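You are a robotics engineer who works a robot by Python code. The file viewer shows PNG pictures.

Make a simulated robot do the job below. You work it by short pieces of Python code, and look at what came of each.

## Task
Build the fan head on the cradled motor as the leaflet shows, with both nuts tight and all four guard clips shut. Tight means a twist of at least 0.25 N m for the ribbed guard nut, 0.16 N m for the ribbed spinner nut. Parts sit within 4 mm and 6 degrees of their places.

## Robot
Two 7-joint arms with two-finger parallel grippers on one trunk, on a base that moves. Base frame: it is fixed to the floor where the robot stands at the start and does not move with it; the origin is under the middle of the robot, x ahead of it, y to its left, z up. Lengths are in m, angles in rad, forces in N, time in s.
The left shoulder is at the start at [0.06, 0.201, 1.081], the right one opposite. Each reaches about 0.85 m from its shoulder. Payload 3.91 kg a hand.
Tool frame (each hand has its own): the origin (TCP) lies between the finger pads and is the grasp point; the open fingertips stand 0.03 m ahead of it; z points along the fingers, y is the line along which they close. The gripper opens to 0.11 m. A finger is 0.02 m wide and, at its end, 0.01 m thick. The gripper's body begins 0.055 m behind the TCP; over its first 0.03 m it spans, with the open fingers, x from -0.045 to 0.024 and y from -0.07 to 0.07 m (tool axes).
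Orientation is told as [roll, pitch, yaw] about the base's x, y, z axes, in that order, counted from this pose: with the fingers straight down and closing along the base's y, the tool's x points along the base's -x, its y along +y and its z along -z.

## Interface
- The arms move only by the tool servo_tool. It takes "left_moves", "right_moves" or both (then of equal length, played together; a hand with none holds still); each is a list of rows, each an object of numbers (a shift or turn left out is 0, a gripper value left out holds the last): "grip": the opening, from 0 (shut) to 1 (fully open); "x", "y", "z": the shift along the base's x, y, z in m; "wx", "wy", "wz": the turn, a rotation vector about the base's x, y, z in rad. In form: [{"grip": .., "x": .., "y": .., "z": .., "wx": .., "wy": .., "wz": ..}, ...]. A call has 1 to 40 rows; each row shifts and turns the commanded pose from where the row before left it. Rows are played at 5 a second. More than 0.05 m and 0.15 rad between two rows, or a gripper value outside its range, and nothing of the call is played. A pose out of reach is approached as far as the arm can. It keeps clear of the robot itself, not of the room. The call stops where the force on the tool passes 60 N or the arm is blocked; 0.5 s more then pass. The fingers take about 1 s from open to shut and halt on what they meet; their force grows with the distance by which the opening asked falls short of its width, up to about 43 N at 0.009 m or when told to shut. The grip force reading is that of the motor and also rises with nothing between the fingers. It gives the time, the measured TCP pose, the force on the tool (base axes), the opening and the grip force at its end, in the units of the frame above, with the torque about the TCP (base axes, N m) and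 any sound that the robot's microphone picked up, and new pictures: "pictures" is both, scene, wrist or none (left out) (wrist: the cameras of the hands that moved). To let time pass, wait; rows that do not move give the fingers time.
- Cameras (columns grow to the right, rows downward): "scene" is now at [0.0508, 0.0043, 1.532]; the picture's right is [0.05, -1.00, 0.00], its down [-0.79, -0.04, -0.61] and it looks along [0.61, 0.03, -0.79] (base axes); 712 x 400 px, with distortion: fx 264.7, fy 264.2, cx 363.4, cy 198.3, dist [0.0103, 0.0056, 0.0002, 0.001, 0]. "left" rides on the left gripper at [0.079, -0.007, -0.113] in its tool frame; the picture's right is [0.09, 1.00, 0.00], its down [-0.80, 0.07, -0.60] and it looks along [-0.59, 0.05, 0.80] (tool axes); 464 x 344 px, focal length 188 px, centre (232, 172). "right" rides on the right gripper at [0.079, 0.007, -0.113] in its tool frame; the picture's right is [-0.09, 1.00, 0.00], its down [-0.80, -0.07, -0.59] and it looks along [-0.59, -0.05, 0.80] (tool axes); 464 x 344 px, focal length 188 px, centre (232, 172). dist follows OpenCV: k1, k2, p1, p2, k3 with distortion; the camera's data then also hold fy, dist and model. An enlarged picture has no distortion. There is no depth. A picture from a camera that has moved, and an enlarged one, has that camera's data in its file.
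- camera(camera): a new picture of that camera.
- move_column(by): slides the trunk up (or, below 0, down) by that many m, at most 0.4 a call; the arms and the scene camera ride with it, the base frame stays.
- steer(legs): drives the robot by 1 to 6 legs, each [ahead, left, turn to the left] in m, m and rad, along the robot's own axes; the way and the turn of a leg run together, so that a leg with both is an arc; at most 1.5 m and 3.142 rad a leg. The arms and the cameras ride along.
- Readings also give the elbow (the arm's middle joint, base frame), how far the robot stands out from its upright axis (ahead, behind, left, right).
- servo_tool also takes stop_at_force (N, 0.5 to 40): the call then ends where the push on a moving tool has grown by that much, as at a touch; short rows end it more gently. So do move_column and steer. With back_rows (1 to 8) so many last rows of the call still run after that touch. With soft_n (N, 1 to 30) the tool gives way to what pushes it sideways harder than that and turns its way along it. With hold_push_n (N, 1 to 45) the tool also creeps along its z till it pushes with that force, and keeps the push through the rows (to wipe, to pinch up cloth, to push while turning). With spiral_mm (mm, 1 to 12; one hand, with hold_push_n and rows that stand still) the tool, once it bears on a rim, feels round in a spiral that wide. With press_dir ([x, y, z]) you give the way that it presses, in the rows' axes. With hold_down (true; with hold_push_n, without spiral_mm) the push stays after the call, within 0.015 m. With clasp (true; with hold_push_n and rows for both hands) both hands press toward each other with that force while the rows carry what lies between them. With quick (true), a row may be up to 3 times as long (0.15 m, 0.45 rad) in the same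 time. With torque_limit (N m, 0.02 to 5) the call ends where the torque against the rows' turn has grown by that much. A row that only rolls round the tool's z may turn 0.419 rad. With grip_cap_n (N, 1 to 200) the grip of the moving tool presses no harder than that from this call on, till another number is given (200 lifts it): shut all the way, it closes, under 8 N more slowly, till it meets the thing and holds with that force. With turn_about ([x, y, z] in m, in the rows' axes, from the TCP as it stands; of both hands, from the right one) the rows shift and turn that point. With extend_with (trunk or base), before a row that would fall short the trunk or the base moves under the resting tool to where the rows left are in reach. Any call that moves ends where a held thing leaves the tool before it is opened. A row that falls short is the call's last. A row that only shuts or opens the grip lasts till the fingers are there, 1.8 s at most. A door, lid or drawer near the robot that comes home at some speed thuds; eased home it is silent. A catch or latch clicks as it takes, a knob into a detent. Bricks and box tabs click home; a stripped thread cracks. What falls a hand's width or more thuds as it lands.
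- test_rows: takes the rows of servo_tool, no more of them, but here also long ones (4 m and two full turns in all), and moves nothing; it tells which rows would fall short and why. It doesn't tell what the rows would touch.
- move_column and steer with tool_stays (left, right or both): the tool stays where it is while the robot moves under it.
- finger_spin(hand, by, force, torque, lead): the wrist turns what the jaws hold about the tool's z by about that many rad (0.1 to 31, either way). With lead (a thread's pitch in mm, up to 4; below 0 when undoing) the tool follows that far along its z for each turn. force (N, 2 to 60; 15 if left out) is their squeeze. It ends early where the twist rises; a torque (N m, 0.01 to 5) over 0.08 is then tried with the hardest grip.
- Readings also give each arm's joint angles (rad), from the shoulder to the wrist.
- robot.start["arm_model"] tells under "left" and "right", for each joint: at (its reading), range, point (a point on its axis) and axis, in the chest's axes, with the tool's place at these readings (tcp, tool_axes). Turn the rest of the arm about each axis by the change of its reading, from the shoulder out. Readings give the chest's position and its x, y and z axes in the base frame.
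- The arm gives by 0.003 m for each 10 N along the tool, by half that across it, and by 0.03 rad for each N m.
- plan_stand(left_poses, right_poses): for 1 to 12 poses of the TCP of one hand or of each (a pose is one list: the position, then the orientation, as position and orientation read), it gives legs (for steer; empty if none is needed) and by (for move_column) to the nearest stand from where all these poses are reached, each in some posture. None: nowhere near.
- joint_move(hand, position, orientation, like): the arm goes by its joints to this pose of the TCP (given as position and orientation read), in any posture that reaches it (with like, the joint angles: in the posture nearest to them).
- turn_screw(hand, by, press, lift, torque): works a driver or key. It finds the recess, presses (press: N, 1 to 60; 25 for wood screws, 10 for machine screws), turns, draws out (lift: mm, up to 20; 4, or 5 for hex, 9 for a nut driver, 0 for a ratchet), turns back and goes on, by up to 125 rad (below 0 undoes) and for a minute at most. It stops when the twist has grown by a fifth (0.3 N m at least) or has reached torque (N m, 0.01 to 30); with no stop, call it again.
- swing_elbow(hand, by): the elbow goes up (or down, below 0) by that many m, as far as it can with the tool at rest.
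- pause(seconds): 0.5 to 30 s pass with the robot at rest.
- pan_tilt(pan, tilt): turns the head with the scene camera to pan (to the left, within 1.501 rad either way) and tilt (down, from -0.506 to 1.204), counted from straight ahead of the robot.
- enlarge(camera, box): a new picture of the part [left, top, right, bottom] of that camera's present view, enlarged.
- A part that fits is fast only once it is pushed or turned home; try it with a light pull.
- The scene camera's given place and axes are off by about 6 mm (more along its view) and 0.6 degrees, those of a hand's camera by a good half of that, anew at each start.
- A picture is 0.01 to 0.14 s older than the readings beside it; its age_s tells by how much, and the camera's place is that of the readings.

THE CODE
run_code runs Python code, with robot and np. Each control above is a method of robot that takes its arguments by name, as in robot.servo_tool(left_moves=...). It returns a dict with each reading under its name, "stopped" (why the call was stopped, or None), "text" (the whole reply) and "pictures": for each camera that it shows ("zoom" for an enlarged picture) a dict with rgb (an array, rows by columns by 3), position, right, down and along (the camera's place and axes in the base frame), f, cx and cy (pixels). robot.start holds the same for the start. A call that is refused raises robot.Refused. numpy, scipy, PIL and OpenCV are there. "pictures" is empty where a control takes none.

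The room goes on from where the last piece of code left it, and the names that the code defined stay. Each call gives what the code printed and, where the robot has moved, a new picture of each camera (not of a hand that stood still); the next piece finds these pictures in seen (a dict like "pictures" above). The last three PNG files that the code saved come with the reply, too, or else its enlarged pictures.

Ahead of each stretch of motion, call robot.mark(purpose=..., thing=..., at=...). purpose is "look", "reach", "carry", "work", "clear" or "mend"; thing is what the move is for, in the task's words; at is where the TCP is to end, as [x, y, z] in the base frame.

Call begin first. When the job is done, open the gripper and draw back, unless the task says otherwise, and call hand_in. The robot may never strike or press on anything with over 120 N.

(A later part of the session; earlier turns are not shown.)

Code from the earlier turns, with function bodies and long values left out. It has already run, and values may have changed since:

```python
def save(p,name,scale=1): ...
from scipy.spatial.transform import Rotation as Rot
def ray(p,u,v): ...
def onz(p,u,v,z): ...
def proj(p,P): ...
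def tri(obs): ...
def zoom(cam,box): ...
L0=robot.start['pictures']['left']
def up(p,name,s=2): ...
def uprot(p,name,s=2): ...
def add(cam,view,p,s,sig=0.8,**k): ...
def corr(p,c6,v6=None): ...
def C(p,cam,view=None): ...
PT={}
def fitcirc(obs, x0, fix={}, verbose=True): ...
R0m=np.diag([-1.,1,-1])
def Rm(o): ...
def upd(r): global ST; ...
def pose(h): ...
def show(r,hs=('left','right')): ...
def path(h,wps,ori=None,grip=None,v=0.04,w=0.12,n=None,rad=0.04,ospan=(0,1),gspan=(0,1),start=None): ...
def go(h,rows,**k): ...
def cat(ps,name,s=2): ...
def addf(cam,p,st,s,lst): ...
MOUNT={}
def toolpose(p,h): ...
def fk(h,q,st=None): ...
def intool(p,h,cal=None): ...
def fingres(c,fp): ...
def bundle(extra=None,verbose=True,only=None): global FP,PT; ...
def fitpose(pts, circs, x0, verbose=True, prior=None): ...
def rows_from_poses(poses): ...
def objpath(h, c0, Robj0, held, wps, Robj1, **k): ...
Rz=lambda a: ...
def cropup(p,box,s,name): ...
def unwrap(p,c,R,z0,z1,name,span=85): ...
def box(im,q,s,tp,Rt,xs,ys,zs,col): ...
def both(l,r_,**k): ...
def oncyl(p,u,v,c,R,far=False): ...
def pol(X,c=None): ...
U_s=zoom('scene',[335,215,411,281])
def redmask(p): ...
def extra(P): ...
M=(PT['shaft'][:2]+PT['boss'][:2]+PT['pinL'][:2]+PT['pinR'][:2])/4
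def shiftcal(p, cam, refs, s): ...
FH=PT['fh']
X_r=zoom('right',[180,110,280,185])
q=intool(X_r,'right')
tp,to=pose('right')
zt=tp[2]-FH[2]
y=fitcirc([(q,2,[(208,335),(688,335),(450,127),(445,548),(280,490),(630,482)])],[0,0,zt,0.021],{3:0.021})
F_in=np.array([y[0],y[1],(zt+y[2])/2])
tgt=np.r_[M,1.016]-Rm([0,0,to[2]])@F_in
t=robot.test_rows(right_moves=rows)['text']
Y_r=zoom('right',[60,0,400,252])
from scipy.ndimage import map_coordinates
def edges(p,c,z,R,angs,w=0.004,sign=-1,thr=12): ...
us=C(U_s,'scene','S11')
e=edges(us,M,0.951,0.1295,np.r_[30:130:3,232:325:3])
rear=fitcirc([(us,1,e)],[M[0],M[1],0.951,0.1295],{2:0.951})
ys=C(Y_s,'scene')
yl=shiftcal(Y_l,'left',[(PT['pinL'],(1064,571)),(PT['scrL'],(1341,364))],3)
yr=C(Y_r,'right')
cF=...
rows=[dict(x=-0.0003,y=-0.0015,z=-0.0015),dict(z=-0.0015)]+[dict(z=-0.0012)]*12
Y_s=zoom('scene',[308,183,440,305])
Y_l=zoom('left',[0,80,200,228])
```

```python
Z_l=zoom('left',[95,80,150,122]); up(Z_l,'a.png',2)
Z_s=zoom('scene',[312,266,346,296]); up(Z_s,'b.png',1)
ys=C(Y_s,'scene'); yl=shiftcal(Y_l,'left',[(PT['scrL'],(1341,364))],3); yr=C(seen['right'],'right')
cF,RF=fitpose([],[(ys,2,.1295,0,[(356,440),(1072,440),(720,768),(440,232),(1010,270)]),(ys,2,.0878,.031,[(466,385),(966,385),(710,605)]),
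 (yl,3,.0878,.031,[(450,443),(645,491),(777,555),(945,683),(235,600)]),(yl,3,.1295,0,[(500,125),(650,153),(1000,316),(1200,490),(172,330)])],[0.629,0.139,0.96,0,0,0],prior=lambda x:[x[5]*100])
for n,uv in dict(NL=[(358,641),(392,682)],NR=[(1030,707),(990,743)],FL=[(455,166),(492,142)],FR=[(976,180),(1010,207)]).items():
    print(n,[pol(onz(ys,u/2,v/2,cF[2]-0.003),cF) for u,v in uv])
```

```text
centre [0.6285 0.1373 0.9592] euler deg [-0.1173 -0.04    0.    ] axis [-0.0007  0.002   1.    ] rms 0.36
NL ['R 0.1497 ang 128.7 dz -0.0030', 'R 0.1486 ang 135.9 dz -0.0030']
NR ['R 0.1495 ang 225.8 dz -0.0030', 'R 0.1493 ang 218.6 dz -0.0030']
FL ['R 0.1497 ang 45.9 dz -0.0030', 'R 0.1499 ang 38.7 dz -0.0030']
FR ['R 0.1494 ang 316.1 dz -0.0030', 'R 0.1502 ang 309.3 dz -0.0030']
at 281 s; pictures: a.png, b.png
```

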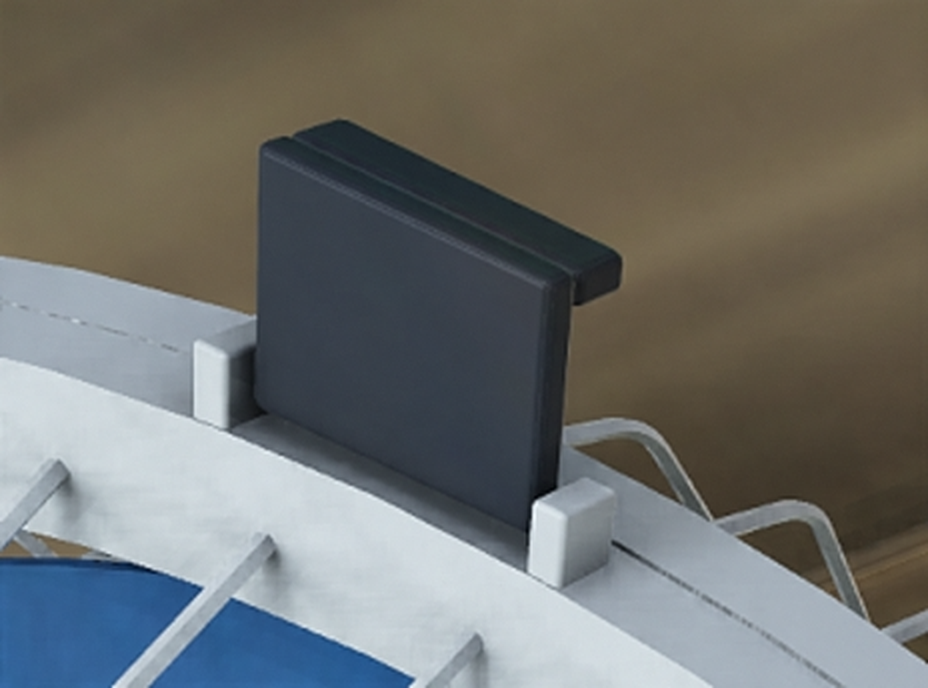

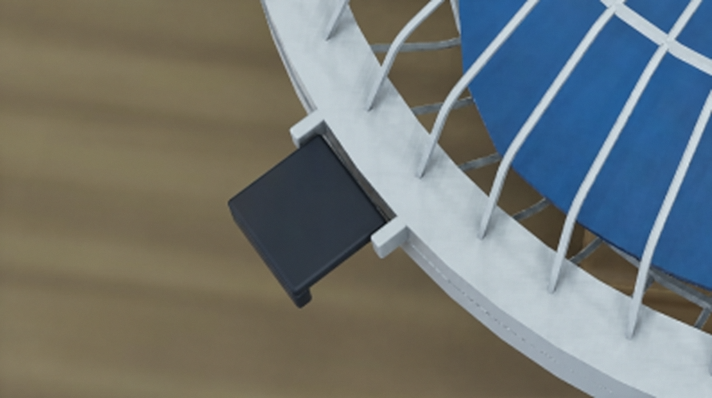

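```python
zl=C(Z_l,'left'); zs=C(Z_s,'scene')
for n,a,b in [('top A',(555,284),(229,203)),('top B',(262,146),(293,294)),('hook B',(341,119),(302,308)),('lug A',(550,508),(293,133)),('lug B',(212,347),(376,243))]:
    X,e=tri([(zl,a[0]/2,a[1]/2),(zs,b[0],b[1])]); print(n,pol(X,cF),e)
GC=np.array([0.6285,0.1378]); HR_,HZ=0.1327,0.955; ez=np.array([0,0,1.])
def clipframe(adeg,mode,tau):
    a=np.radians(adeg); e=np.array([np.cos(a),np.sin(a),0]); tau=np.radians(tau)
    z=-ez*np.cos(tau)-e*np.sin(tau); out=e*np.cos(tau)-ez*np.sin(tau)
    if mode=='x': x=out; y=np.cross(z,x); K=np.array([-0.0083,0,0.0282]); r_=0.0015
    if mode=='+y': y=out; x=np.cross(y,z); K=np.array([0,-0.0065,0.0257]); r_=0.004
    if mode=='-y': y=-out; x=np.cross(y,z); K=np.array([0,0.0065,0.0257]); r_=0.004
    R=np.array([x,y,z]).T; o=Rot.from_matrix(R@R0m.T).as_euler('xyz')
    def tcp(phi,extra=0,rho=0.0125,dr=0,dz=0):
        phi=np.radians(phi); k=r_+0.00125-extra
        rr=HR_+rho*np.cos(phi)+k*np.sin(phi)+dr; zz=HZ-rho*np.sin(phi)+k*np.cos(phi)+dz
        return np.r_[GC,zz]+e*rr-R@K
    return o,tcp,e
def arc(tcp,p0):
    P=[p0]+[tcp(f) for f in (0,12,24,36,48,60,70,80,90)]+[tcp(90,x) for x in (0.001,0.002,0.003)]
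    return [dict(x=float(d[0]),y=float(d[1]),z=float(d[2])) for d in np.diff(P,axis=0)]
oNL,tNL,eNL=clipframe(132.3,'x',13); oFL,tFL,eFL=clipframe(42.3,'+y',25)
print(oNL,tNL(0),tNL(90),oFL,tFL(0),tFL(90))
pre=tNL(0,dz=0.008)
rowsA=path('left',[pre+eNL*0.01+[0,0,0.025],pre],ori=oNL,grip=0.0,v=0.03,rad=0.03,ospan=(0,0.85),gspan=(0,0.6))
rowsB=arc(tNL,pre)
pre2=tFL(0,dz=0.008); back=tNL(90,dr=0.03,dz=0.005)
rowsC=path('left',[back,[0.63,0.335,1.02],pre2+eFL*0.01+[0,0,0.02],pre2],ori=oFL,v=0.04,start=(tNL(90,0.003),oNL),ospan=(0.15,0.9))
print(len(rowsA),len(rowsB),len(rowsC)); print(robot.test_rows(left_moves=rowsA+rowsB+rowsC)['text'])
```

```text
top A R 0.1500 ang 128.7 dz -0.0021 [0.0003, 0.0003]
top B R 0.1503 ang 136.1 dz -0.0016 [0.0004, 0.0004]
hook B R 0.1499 ang 136.1 dz -0.0094 [0.0001, 0.0001]
lug A R 0.1357 ang 127.3 dz 0.0002 [0.0001, 0.0001]
lug B R 0.1356 ang 137.4 dz -0.0003 [0.0002, 0.0002]
[ 0.     -0.2269 -0.8325] [0.5211 0.2559 0.9834] [0.5276 0.2487 0.9681] [-0.4363  0.     -0.8325] [0.7483 0.2468 0.9808] [0.7429 0.2419 0.963 ]
9 12 11
every row is in reach
at 281 s; pictures: scene
```

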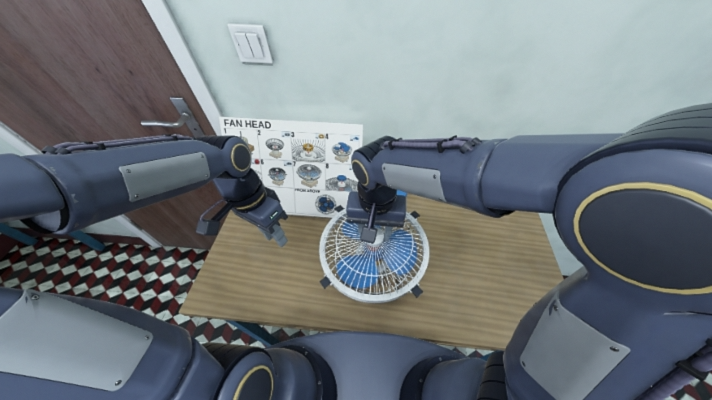

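```python
HZ=0.9553
robot.mark(purpose='work',thing='front guard',at=[0.6287,0.1379,1.026])
r=go('right',[{}]*4,hold_push_n=6,hold_down=True)
robot.mark(purpose='reach',thing='guard clip',at=pre.tolist())
r=go('left',rowsA+[{}],grip_cap_n=15); show(r,('right',))
Z_l=zoom('left',[180,90,280,165]); up(Z_l,'a.png',2)
Z_s=zoom('scene',[290,245,366,300]); up(Z_s,'b.png',1)
```

```text
t 282.2 stopped: None
right [0.6287, 0.1381, 1.0275] [0.002, -0.001, -0.047] F [-1.3, -0.1, 5.3] T [0.0, 0.01, -0.02] w 0.0433 g 42.3 q [-0.981, 0.536, -0.391, 1.862, -0.105, 0.984, 0.731]
  | right joints allow a turn about the tool's z of: [3.316, -4.538]
t 284.8 stopped: None
left [0.5226, 0.2567, 0.992] [-0.002, -0.224, -0.831] F [1.1, 0.1, 0.2] T [-0.02, 0.0, -0.04] w 0.0001 g 10.8 q [-0.291, -0.016, 0.195, 2.517, -0.394, 0.627, -0.051]
  | left joints allow a turn about the tool's z of: [2.967, -2.967]
t 284.8 stopped: None
right [0.6288, 0.1381, 1.0275] [0.002, -0.001, -0.047] F [0.3, 0.5, 3.7] T [-0.05, 0.03, -0.02] w 0.0433 g 42.8 q [-0.981, 0.536, -0.391, 1.862, -0.103, 0.986, 0.731]
  | left joints allow a turn about the tool's z of: [2.967, -2.967]
at 285 s; pictures: scene, left, a.png, b.png
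```

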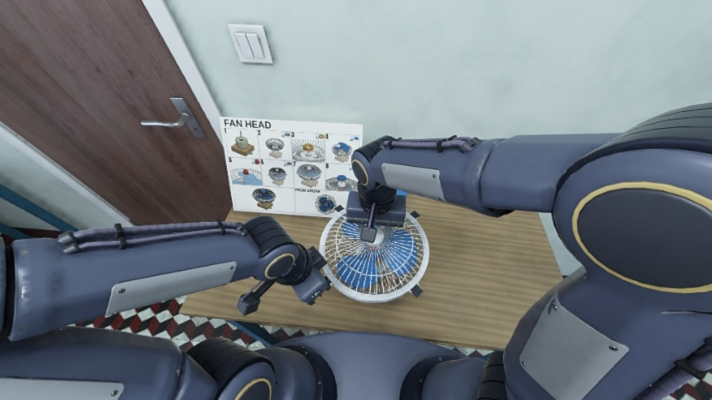

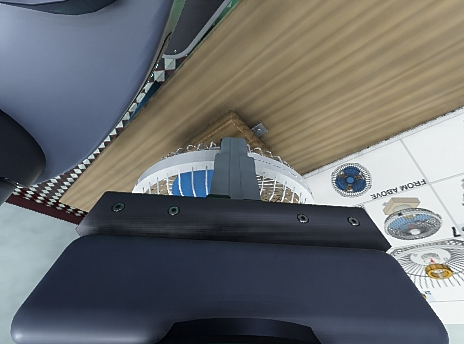

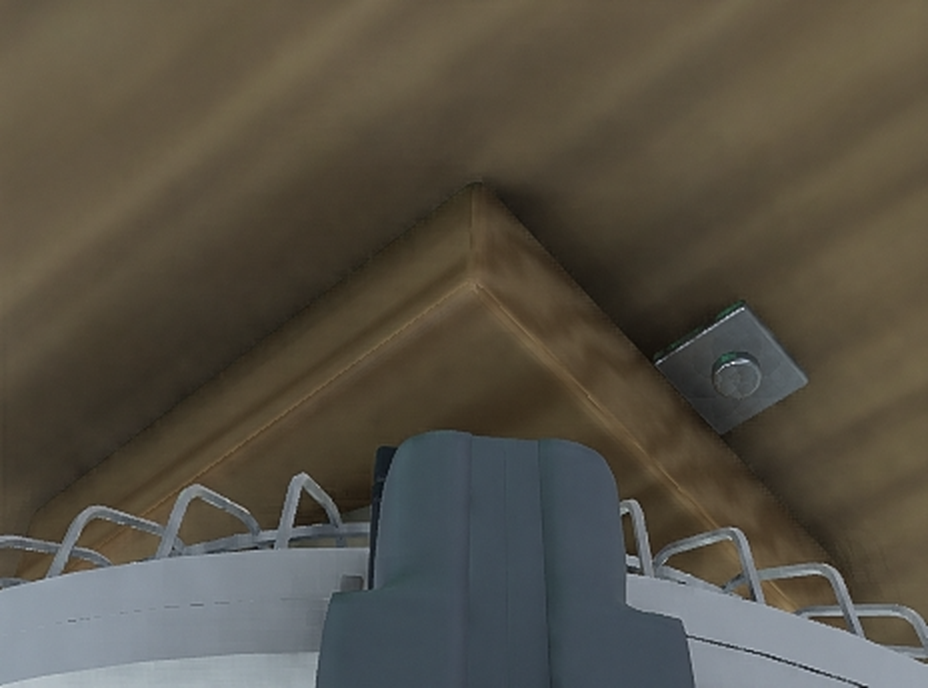

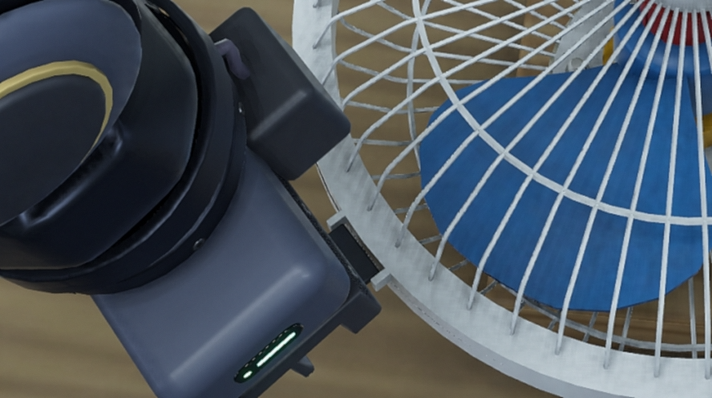

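```python
tp,to=pose('left')
robot.mark(purpose='work',thing='guard clip',at=tNL(90).tolist())
r=go('left',arc(tNL,tp)+[{}],stop_at_force=18); show(r,('right',))
print(tNL(90))
Z_l=zoom('left',[180,90,280,165]); up(Z_l,'a.png',2)
Z_s=zoom('scene',[300,255,356,300]); up(Z_s,'b.png',1)
```

```text
t 287.8 stopped: None
left [0.5264, 0.248, 0.9675] [-0.001, -0.217, -0.831] F [-4.8, 5.0, 0.0] T [0.14, 0.14, 0.04] w 0.0001 g 11.1 q [-0.305, 0.117, 0.185, 2.532, -0.538, 0.515, 0.108]
  | left joints allow a turn about the tool's z of: [3.84, -2.967]
  | heard: click
t 287.8 stopped: None
right [0.63, 0.1376, 1.0263] [-0.001, -0.004, -0.047] F [1.4, -2.2, 3.9] T [0.02, 0.04, 0.01] w 0.0433 g 43.1 q [-0.979, 0.536, -0.393, 1.862, -0.105, 0.984, 0.73]
  | left joints allow a turn about the tool's z of: [3.84, -2.967]
  | heard: click
[0.5276 0.2487 0.9684]
at 288 s; pictures: scene, left, a.png, b.png
```

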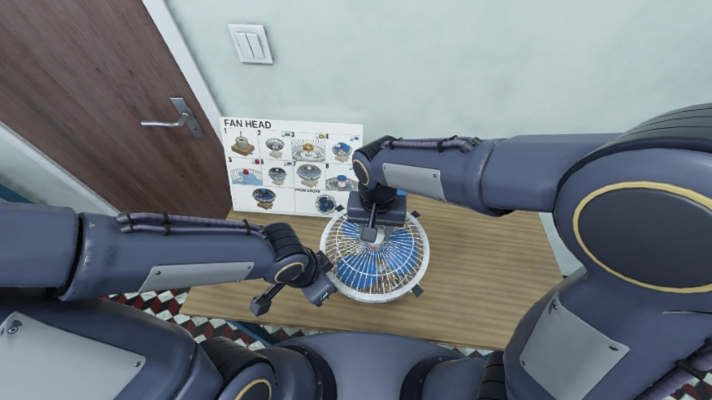

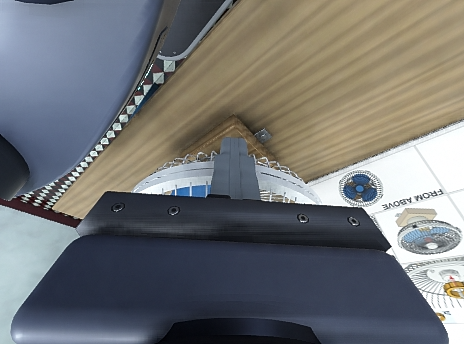

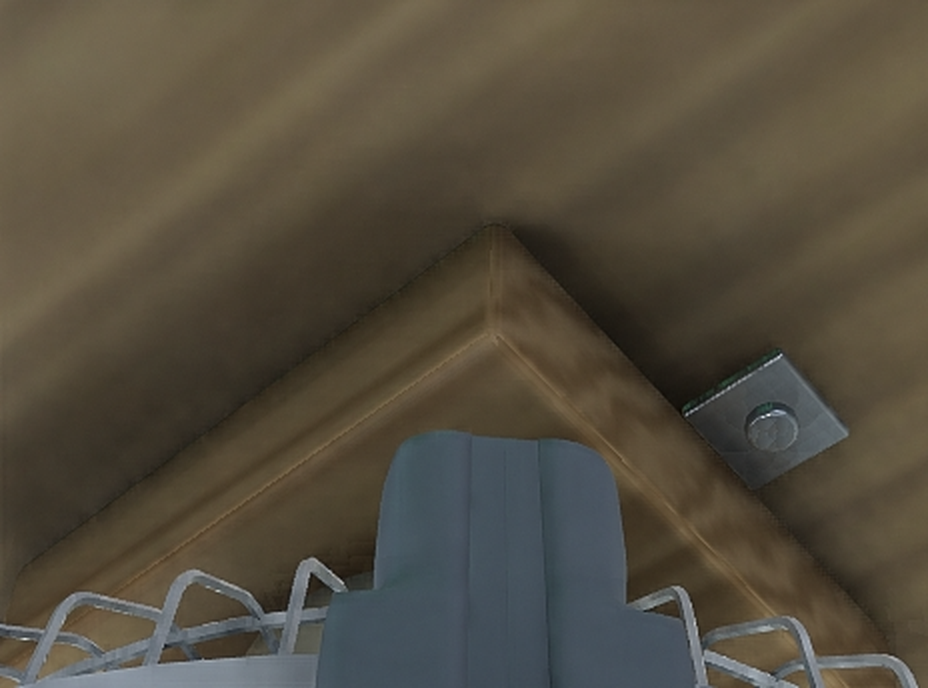

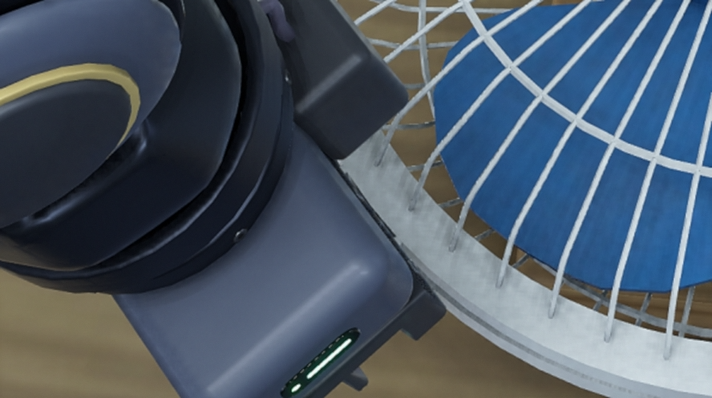

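```python
pre2=tFL(0,dz=0.008); back=tNL(90,dr=0.035,dz=0.004)
rowsC=path('left',[back,[0.63,0.335,1.02],pre2+eFL*0.008+[0,0,0.018],pre2],ori=oFL,v=0.035,ospan=(0.15,0.9))
robot.mark(purpose='reach',thing='guard clip',at=pre2.tolist())
r=go('left',rowsC+[{}]); print(pre2)
Z_l=zoom('left',[180,90,280,165]); up(Z_l,'a.png',2)
Z_s=zoom('scene',[305,190,385,305]); up(Z_s,'b.png',2)
```

```text
t 290.7 stopped: None
left [0.7517, 0.2445, 0.9893] [-0.437, -0.014, -0.831] F [-0.1, 0.3, 0.4] T [0.02, 0.0, 0.01] w 0.0001 g 10.8 q [-0.098, 0.733, 0.061, 1.428, -0.031, 1.29, -0.614]
  | left joints allow a turn about the tool's z of: [3.142, -4.189]
[0.7483 0.2468 0.9891]
at 291 s; pictures: scene, left, a.png, b.png
```

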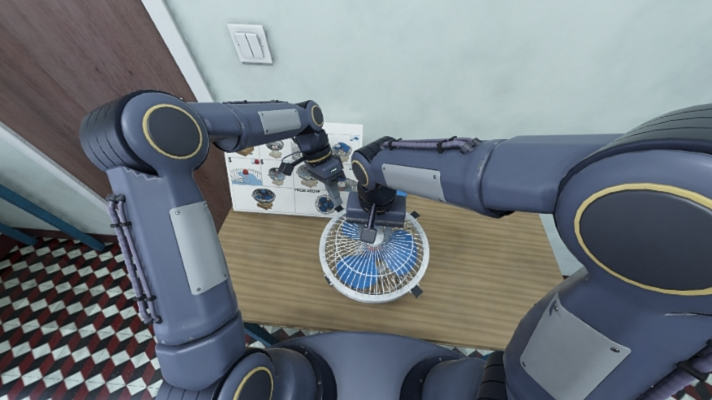

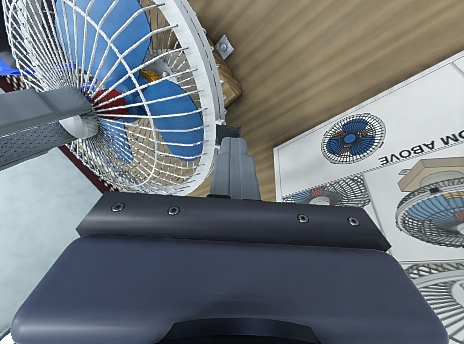

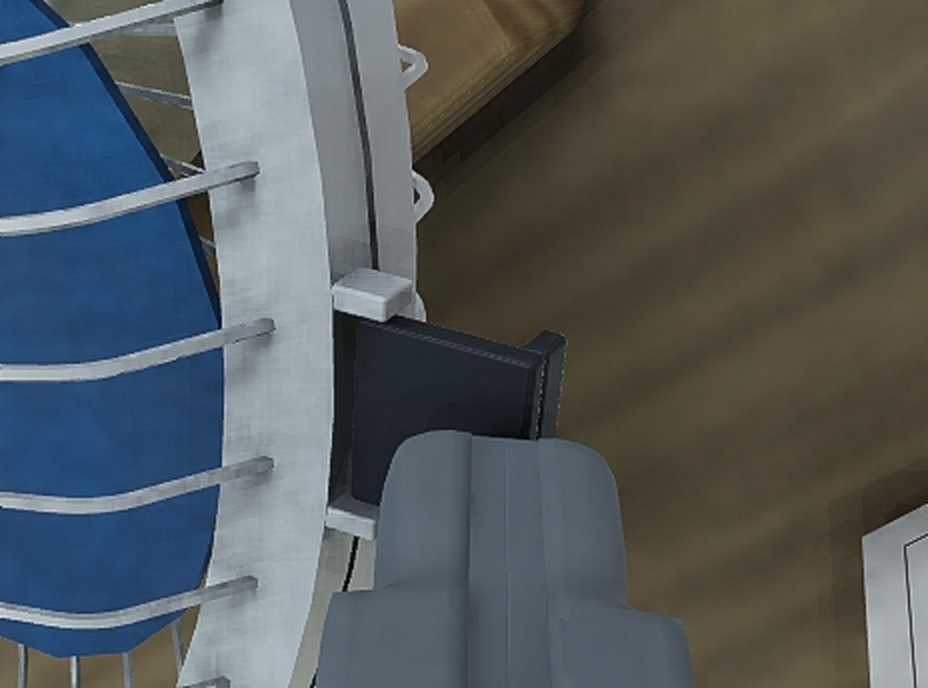

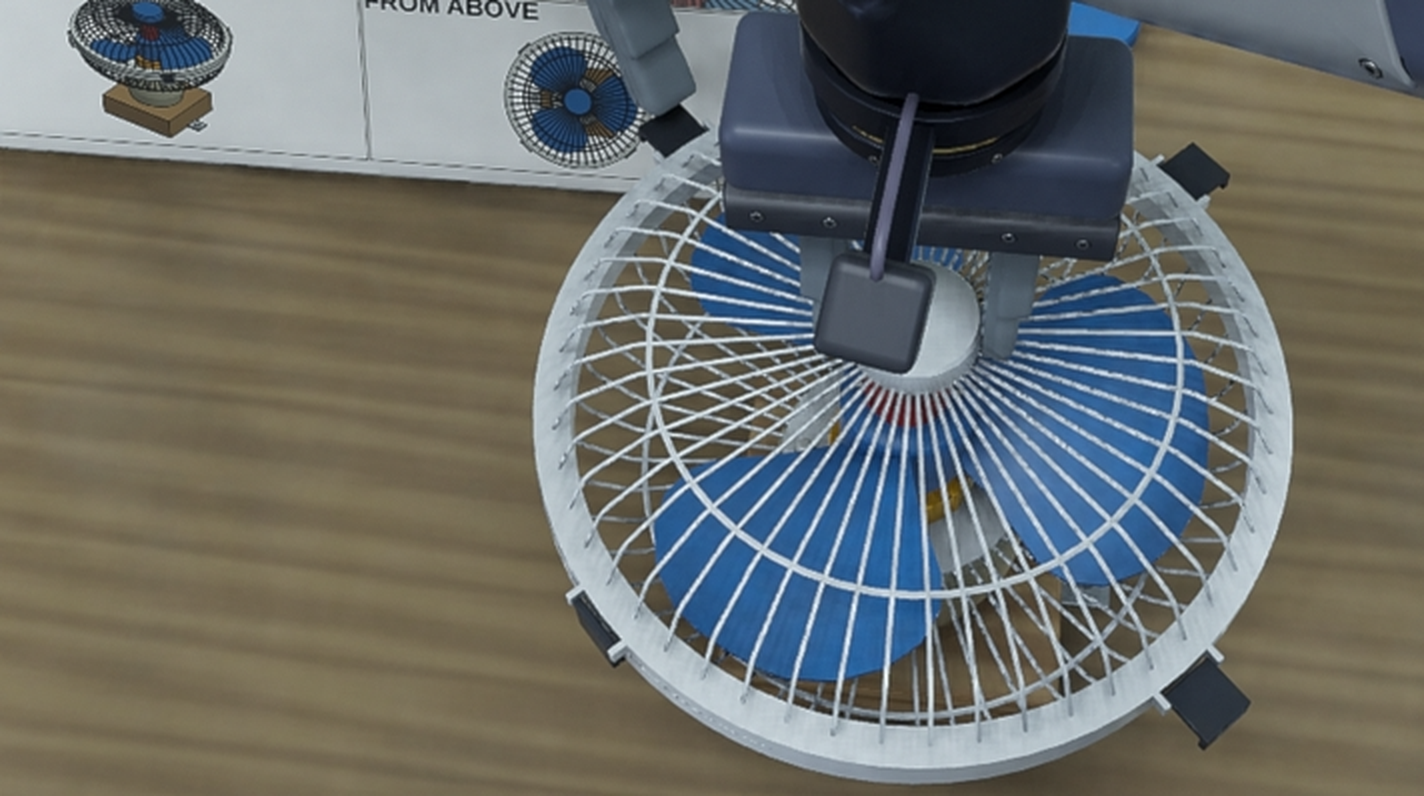

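```python
tp,to=pose('left'); tp=(tp+toolpose(Z_l,'left')[0])/2
robot.mark(purpose='work',thing='guard clip',at=tFL(90).tolist())
r=go('left',arc(tFL,tp)+[{}],stop_at_force=18); show(r,('right',))
print(tFL(90))
Z_l=zoom('left',[180,90,280,165]); up(Z_l,'a.png',2)
```

```text
t 293.6 stopped: None
left [0.7433, 0.2427, 0.9623] [-0.429, -0.013, -0.829] F [3.8, 6.2, 1.3] T [0.08, -0.08, 0.02] w 0.0001 g 11.0 q [-0.091, 0.752, 0.056, 1.494, -0.04, 1.203, -0.62]
  | left joints allow a turn about the tool's z of: [3.142, -4.189]
  | heard: click
t 293.6 stopped: None
right [0.6287, 0.1368, 1.0252] [-0.001, -0.002, -0.049] F [-2.8, -1.4, 5.9] T [-0.14, -0.01, -0.06] w 0.0433 g 43.1 q [-0.984, 0.532, -0.393, 1.868, -0.105, 0.984, 0.735]
  | left joints allow a turn about the tool's z of: [3.142, -4.189]
  | heard: click
[0.7429 0.2419 0.9633]
at 294 s; pictures: scene, left, a.png
```

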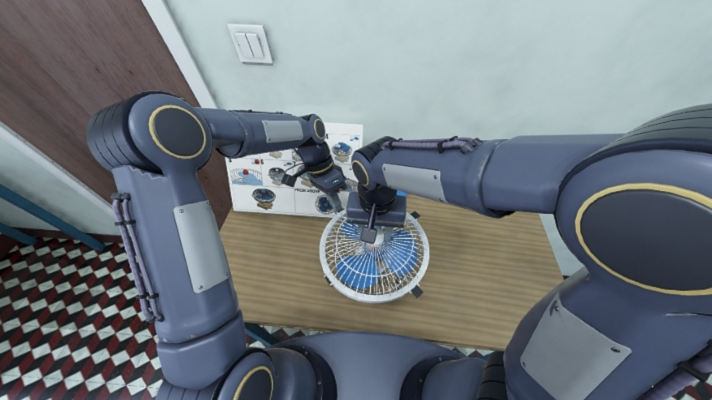

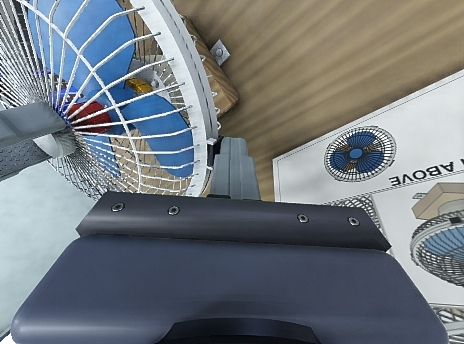

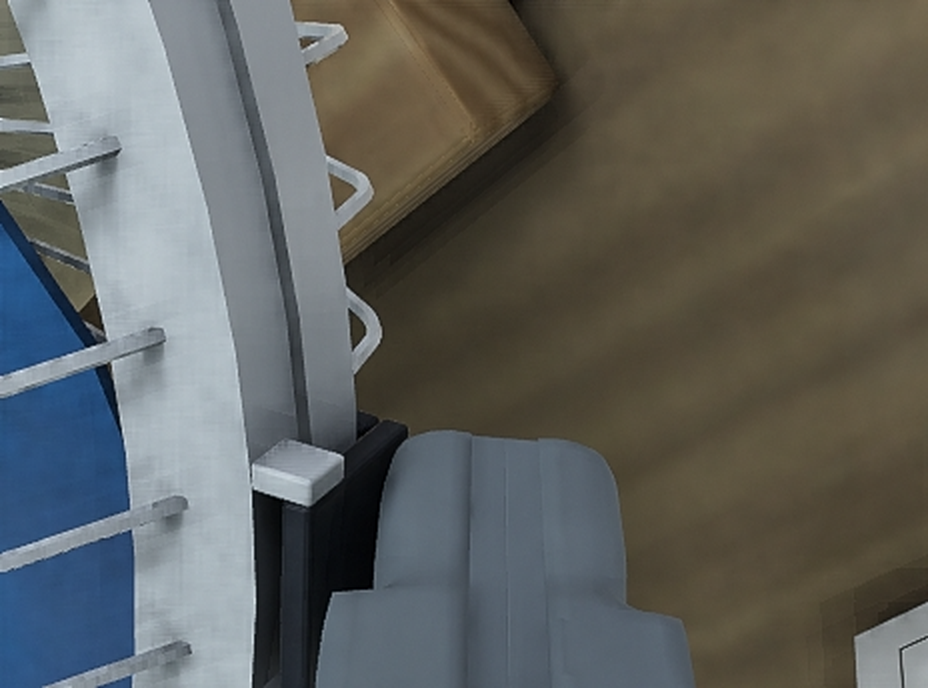

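```python
def camat(h,p,o):
    q=dict(L0); R=Rm(o); q['position']=np.array(p)+R@MOUNT[h][0]; q['right'],q['down'],q['along']=(R@MOUNT[h][1]).T; return q
LP=[0.72,0.34,1.06]; LO=[-0.43,0,-0.6]
print(proj(camat('left',LP,LO),[[0.6285,0.138,1.003],[0.6285,0.138,1.025]]))
tp,to=pose('left')
robot.mark(purpose='clear',thing='guard clip',at=LP)
r=go('left',path('left',[tp+eFL*0.03+[0,0,0.008],LP],ori=LO,v=0.03,rad=0.02,ospan=(0.2,1)))
oNR,tNR,eNR=clipframe(222.3,'x',13); oFR,tFR,eFR=clipframe(312.3,'-y',25); print(oNR,oFR)
tp,to=pose('right'); pre=tNR(0,dz=0.008)
rows0=[dict(grip=0.54,z=0.001),{}]
rowsA=path('right',[[tp[0],tp[1],1.065],np.r_[pre[:2]+eNR[:2]*0.004,1.04],pre],ori=oNR,v=0.03,rad=0.025,ospan=(0.12,0.9))
n=len(rowsA)
for i,x in enumerate(rowsA):
    if i>=4: x['grip']=float(max(0,0.54*(1-(i-3)/4)))
rowsB=arc(tNR,pre)
pre2=tFR(0,dz=0.008); back=tNR(90,dr=0.035,dz=0.004)
rowsC=path('right',[back,[0.62,-0.058,1.02],pre2+eFR*0.008+[0,0,0.018],pre2],ori=oFR,v=0.04,start=(tNR(90,0.003),oNR),ospan=(0.15,0.9))
t=robot.test_rows(right_moves=rowsA+rowsB+rowsC)['text']; print(n,t)
if 'every row' in t:
    robot.mark(purpose='reach',thing='guard clip',at=pre.tolist())
    r=go('right',rows0+rowsA+[{}],grip_cap_n=15); print(pre)
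    Z_r=zoom('right',[180,90,280,165]); up(Z_r,'a.png',2)
    Z_s=zoom('scene',[308,190,440,305]); up(Z_s,'b.png',2)
```

```text
[[106.5726 122.4343]
 [ 91.3869 127.6186]]
t 295.9 stopped: None
left [0.7169, 0.337, 1.0598] [-0.437, 0.001, -0.604] F [0.4, -0.2, 0.7] T [0.02, -0.01, 0.0] w 0.0001 g 11.0 q [0.019, 0.452, 0.003, 1.532, 0.009, 1.4, -0.576]
  | left joints allow a turn about the tool's z of: [2.618, -4.363]
[ 0.     -0.2269  0.7383] [0.4363 0.     0.7383]
12 every row is in reach
t 299.8 stopped: None
right [0.511, 0.0317, 0.9917] [0.003, -0.224, 0.74] F [-0.6, 0.1, 0.2] T [-0.01, 0.03, 0.01] w 0.029 g 0.0 q [-0.984, -0.012, -0.398, 2.545, -0.449, 0.625, 0.185]
  | right joints allow a turn about the tool's z of: [2.793, -3.142]
[0.5104 0.0304 0.9917]
at 300 s; pictures: scene, right, left, a.png, b.png
```

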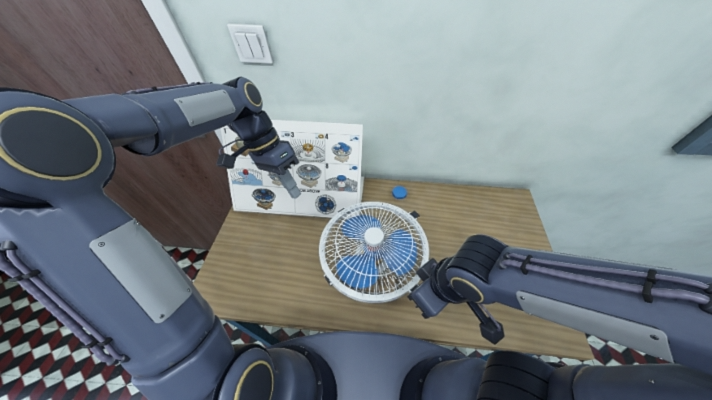

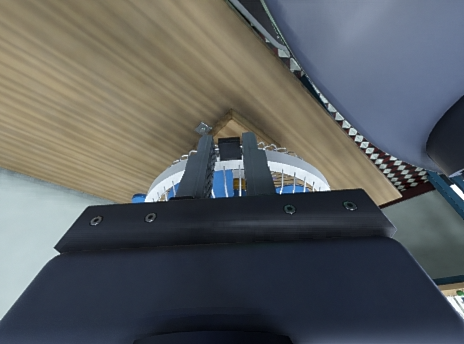

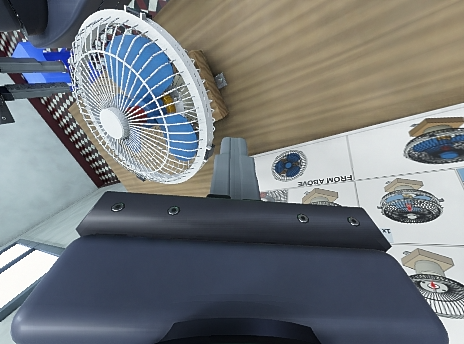

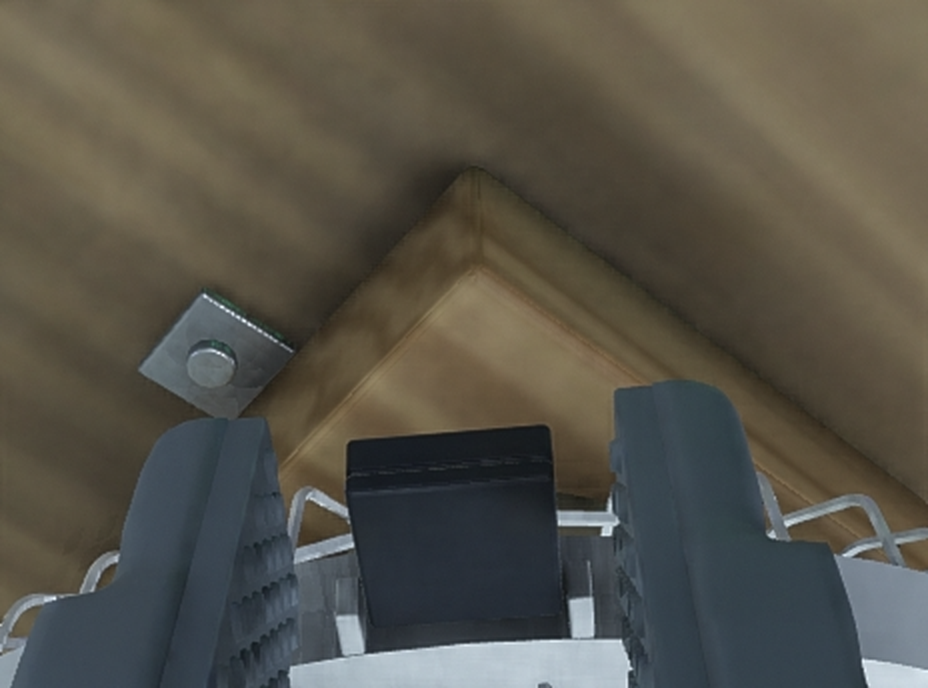

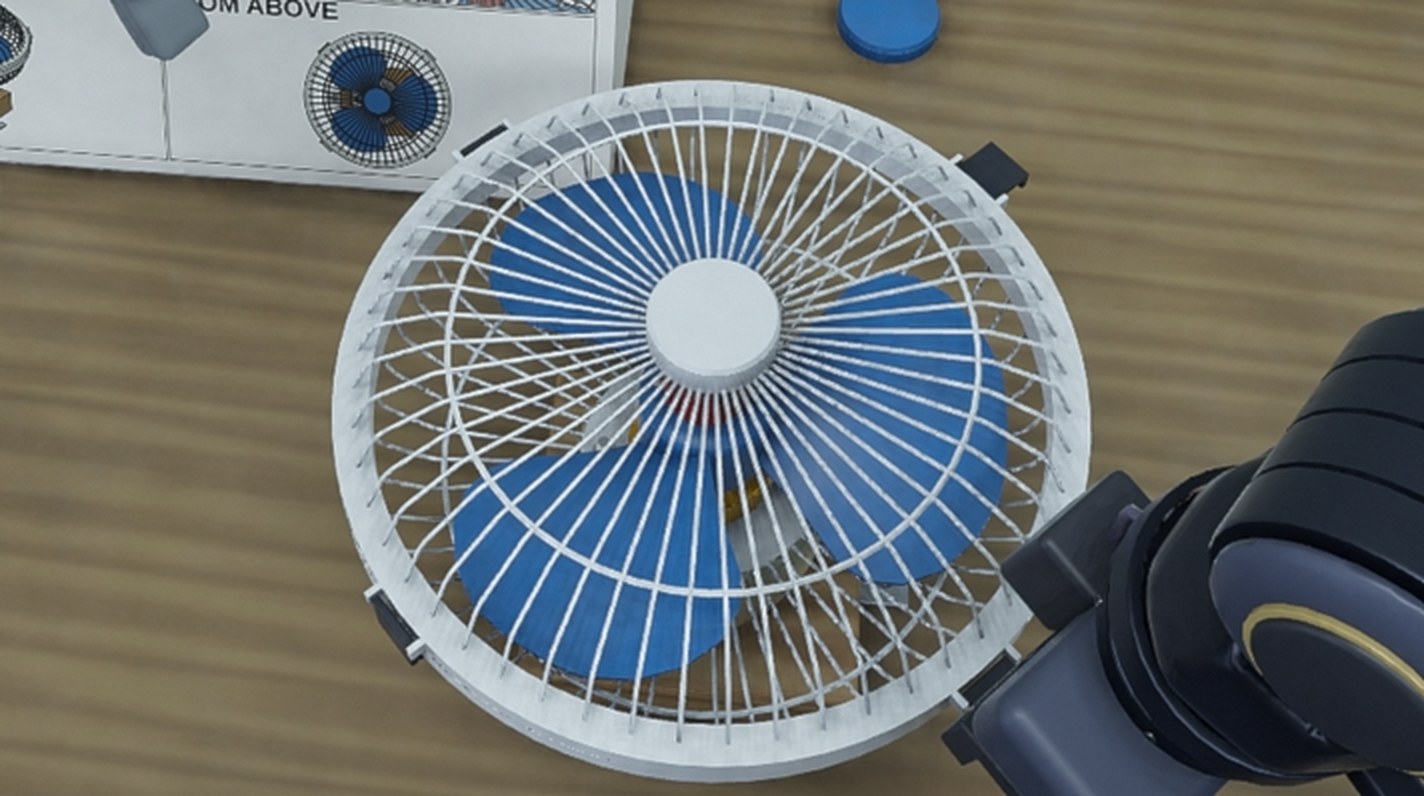

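```python
robot.mark(purpose='work',thing='guard clip',at=tNR(90).tolist())
r=go('right',[dict(grip=0.0)])
if r['right_gripper_width']<0.003:
    tp,to=pose('right')
    r=go('right',arc(tNR,tp)+[{}],stop_at_force=18); print(tNR(90))
    Z_r=zoom('right',[180,90,280,165]); up(Z_r,'a.png',1)
```

```text
t 301.1 stopped: None
right [0.5111, 0.0316, 0.9916] [0.003, -0.226, 0.74] F [0.4, 0.4, -0.4] T [-0.02, -0.03, 0.04] w 0.0108 g 0.0 q [-0.984, -0.012, -0.396, 2.545, -0.452, 0.623, 0.187]
  | right joints allow a turn about the tool's z of: [2.793, -3.142]
at 301 s; pictures: scene, right
```

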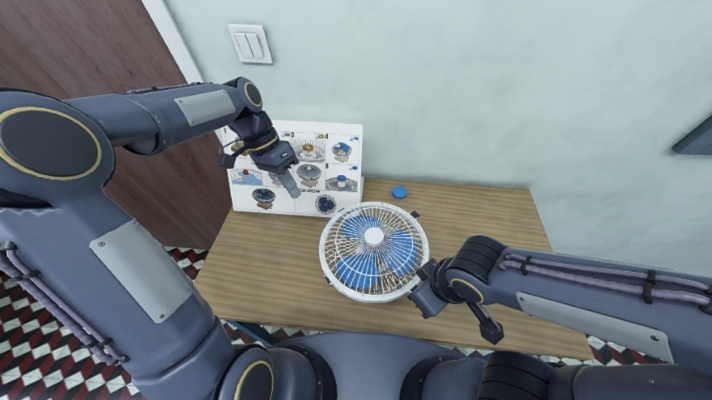

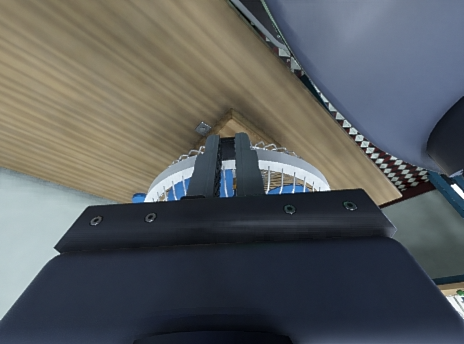

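```python
r=go('right',[dict(grip=0.0)],grip_cap_n=200)
if r['right_gripper_width']<0.003:
    tp,to=pose('right')
    r=go('right',arc(tNR,tp)+[{}],stop_at_force=18); print(tNR(90))
    Z_r=zoom('right',[180,90,280,165]); up(Z_r,'a.png',1)
```

```text
t 301.5 stopped: None
right [0.5111, 0.0317, 0.9919] [0.003, -0.224, 0.74] F [-0.5, 1.0, 0.1] T [-0.01, -0.03, 0.01] w 0.0 g 33.3 q [-0.984, -0.012, -0.396, 2.545, -0.45, 0.625, 0.185]
  | right joints allow a turn about the tool's z of: [2.793, -3.142]
t 302.7 stopped: stopped in row 2 (right hand): the arm was blocked (arm near the robot's body); the commanded pose is now the measured one
right [0.511, 0.0312, 0.99] [0.003, -0.224, 0.74] F [-0.1, 0.6, -0.1] T [0.01, -0.03, 0.02] w 0.0 g 33.4 q [-0.979, -0.01, -0.396, 2.548, -0.454, 0.616, 0.185]
  | right joints allow a turn about the tool's z of: [2.793, -3.142]
  | stops so far: 1
  | stopped in row 2 (right hand): the arm was blocked (arm near the robot's body); the commanded pose is now the measured one
[0.5176 0.0369 0.9684]
at 303 s; pictures: scene, right, a.png
```

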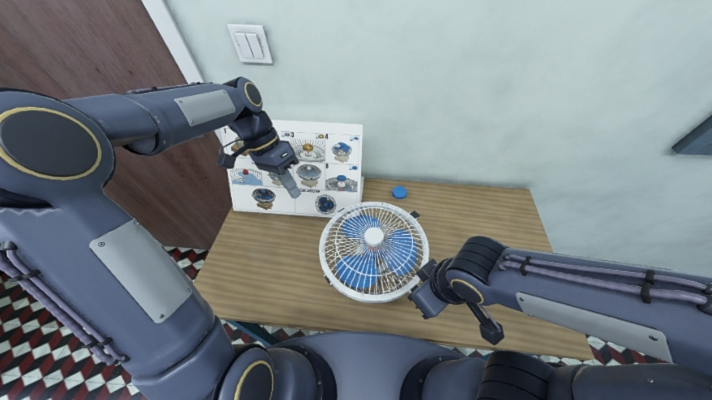

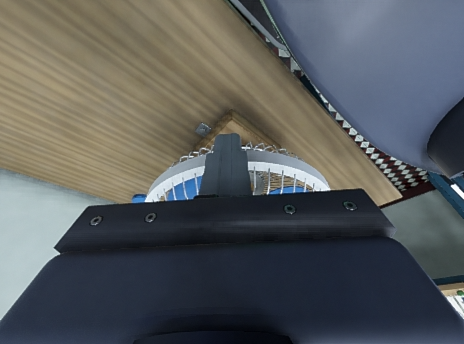

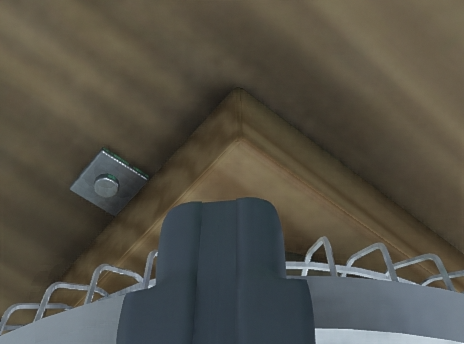

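```python
o0,_,eNR=clipframe(222.3,'x',12); best=None
for b in (20,-20):
    R=Rm(o0)@Rz(np.radians(b)); cam=R@np.array([0.1,0.007,-0.13]); print(b,cam)
    if best is None or cam[0]>best[0]: best=(cam[0],R)
Rn=best[1]; oNR=Rot.from_matrix(Rn@R0m.T).as_euler('xyz')
K=min([np.array([-0.0075,s*0.007,0.0275]) for s in (1,-1)],key=lambda k:(Rn@k)@eNR)
def tNR(phi,extra=0,rho=0.0125,dr=0,dz=0):
    phi=np.radians(phi); k=0.0025+0.00125-extra
    tang=np.cross(ez,eNR); off=Rn@K
    return np.r_[GC,HZ-rho*np.sin(phi)+k*np.cos(phi)+dz]+eNR*(HR_+rho*np.cos(phi)+k*np.sin(phi)+dr)-off+tang*(off@tang)*0.5
print(oNR,K,tNR(0),tNR(90))
pre=tNR(0,dz=0.004)
rows=path('right',[pre],ori=oNR)+arc(tNR,pre)
t=robot.test_rows(right_moves=rows)['text']; print(t)
robot.mark(purpose='work',thing='guard clip',at=tNR(90).tolist())
if 'every row' in t:
    r=go('right',rows+[{}],stop_at_force=18)
    Z_r=zoom('right',[180,90,280,165]); up(Z_r,'a.png',2)
```

```text
20 [-0.1137 -0.0483  0.1081]
-20 [-0.0711 -0.1021  0.1071]
[-0.0726 -0.1966  1.0945] [-0.0075 -0.007   0.0275] [0.5087 0.0315 0.984 ] [0.5152 0.0374 0.9677]
every row is in reach
t 306.6 stopped: None
right [0.5164, 0.0397, 0.9669] [-0.067, -0.198, 1.093] F [-0.5, -1.1, 0.7] T [0.0, 0.02, 0.0] w 0.0 g 33.3 q [-0.937, 0.129, -0.398, 2.552, -0.443, 0.483, -0.178]
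  | right joints allow a turn about the tool's z of: [4.363, -2.967]
  | heard: click
  | stops so far: 1
at 307 s; pictures: scene, right, a.png
```

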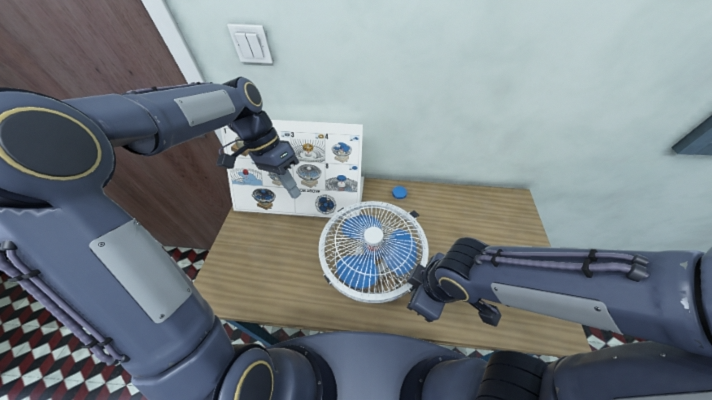

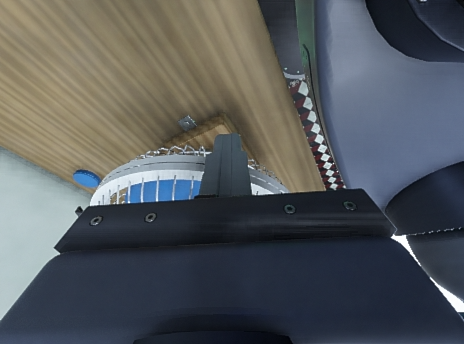

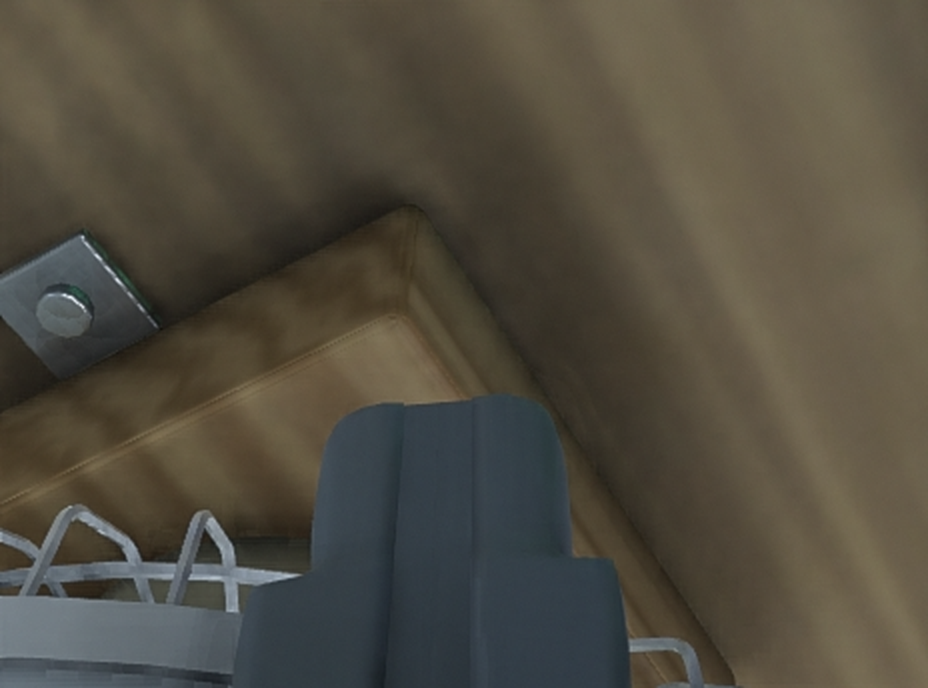

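```python
tp,to=pose('right'); pre2=tFR(0,dz=0.008)
back=tp+eNR*0.012+np.array([0.004,-0.012,0.006])
rowsC=path('right',[back,[0.60,-0.05,1.015],pre2+eFR*0.008+[0,0,0.018],pre2],ori=oFR,v=0.035,rad=0.02,ospan=(0.15,0.9))
t=robot.test_rows(right_moves=rowsC+arc(tFR,pre2))['text']; print(t)
robot.mark(purpose='reach',thing='guard clip',at=pre2.tolist())
if 'every row' in t:
    r=go('right',rowsC+[{}]); print(pre2)
    Z_r=zoom('right',[180,90,280,165]); up(Z_r,'a.png',2)
    Z_s=zoom('scene',[308,190,440,305]); up(Z_s,'b.png',2)
```

```text
every row is in reach
t 309.4 stopped: None
right [0.7387, 0.0178, 0.99] [0.433, 0.0, 0.74] F [-0.8, 0.1, 0.1] T [0.02, -0.01, -0.01] w 0.0 g 33.2 q [-0.426, 0.728, -0.494, 1.513, 0.312, 1.278, -0.833]
  | right joints allow a turn about the tool's z of: [4.363, -3.142]
  | stops so far: 1
[0.7375 0.018  0.9891]
at 309 s; pictures: scene, right, a.png, b.png
```

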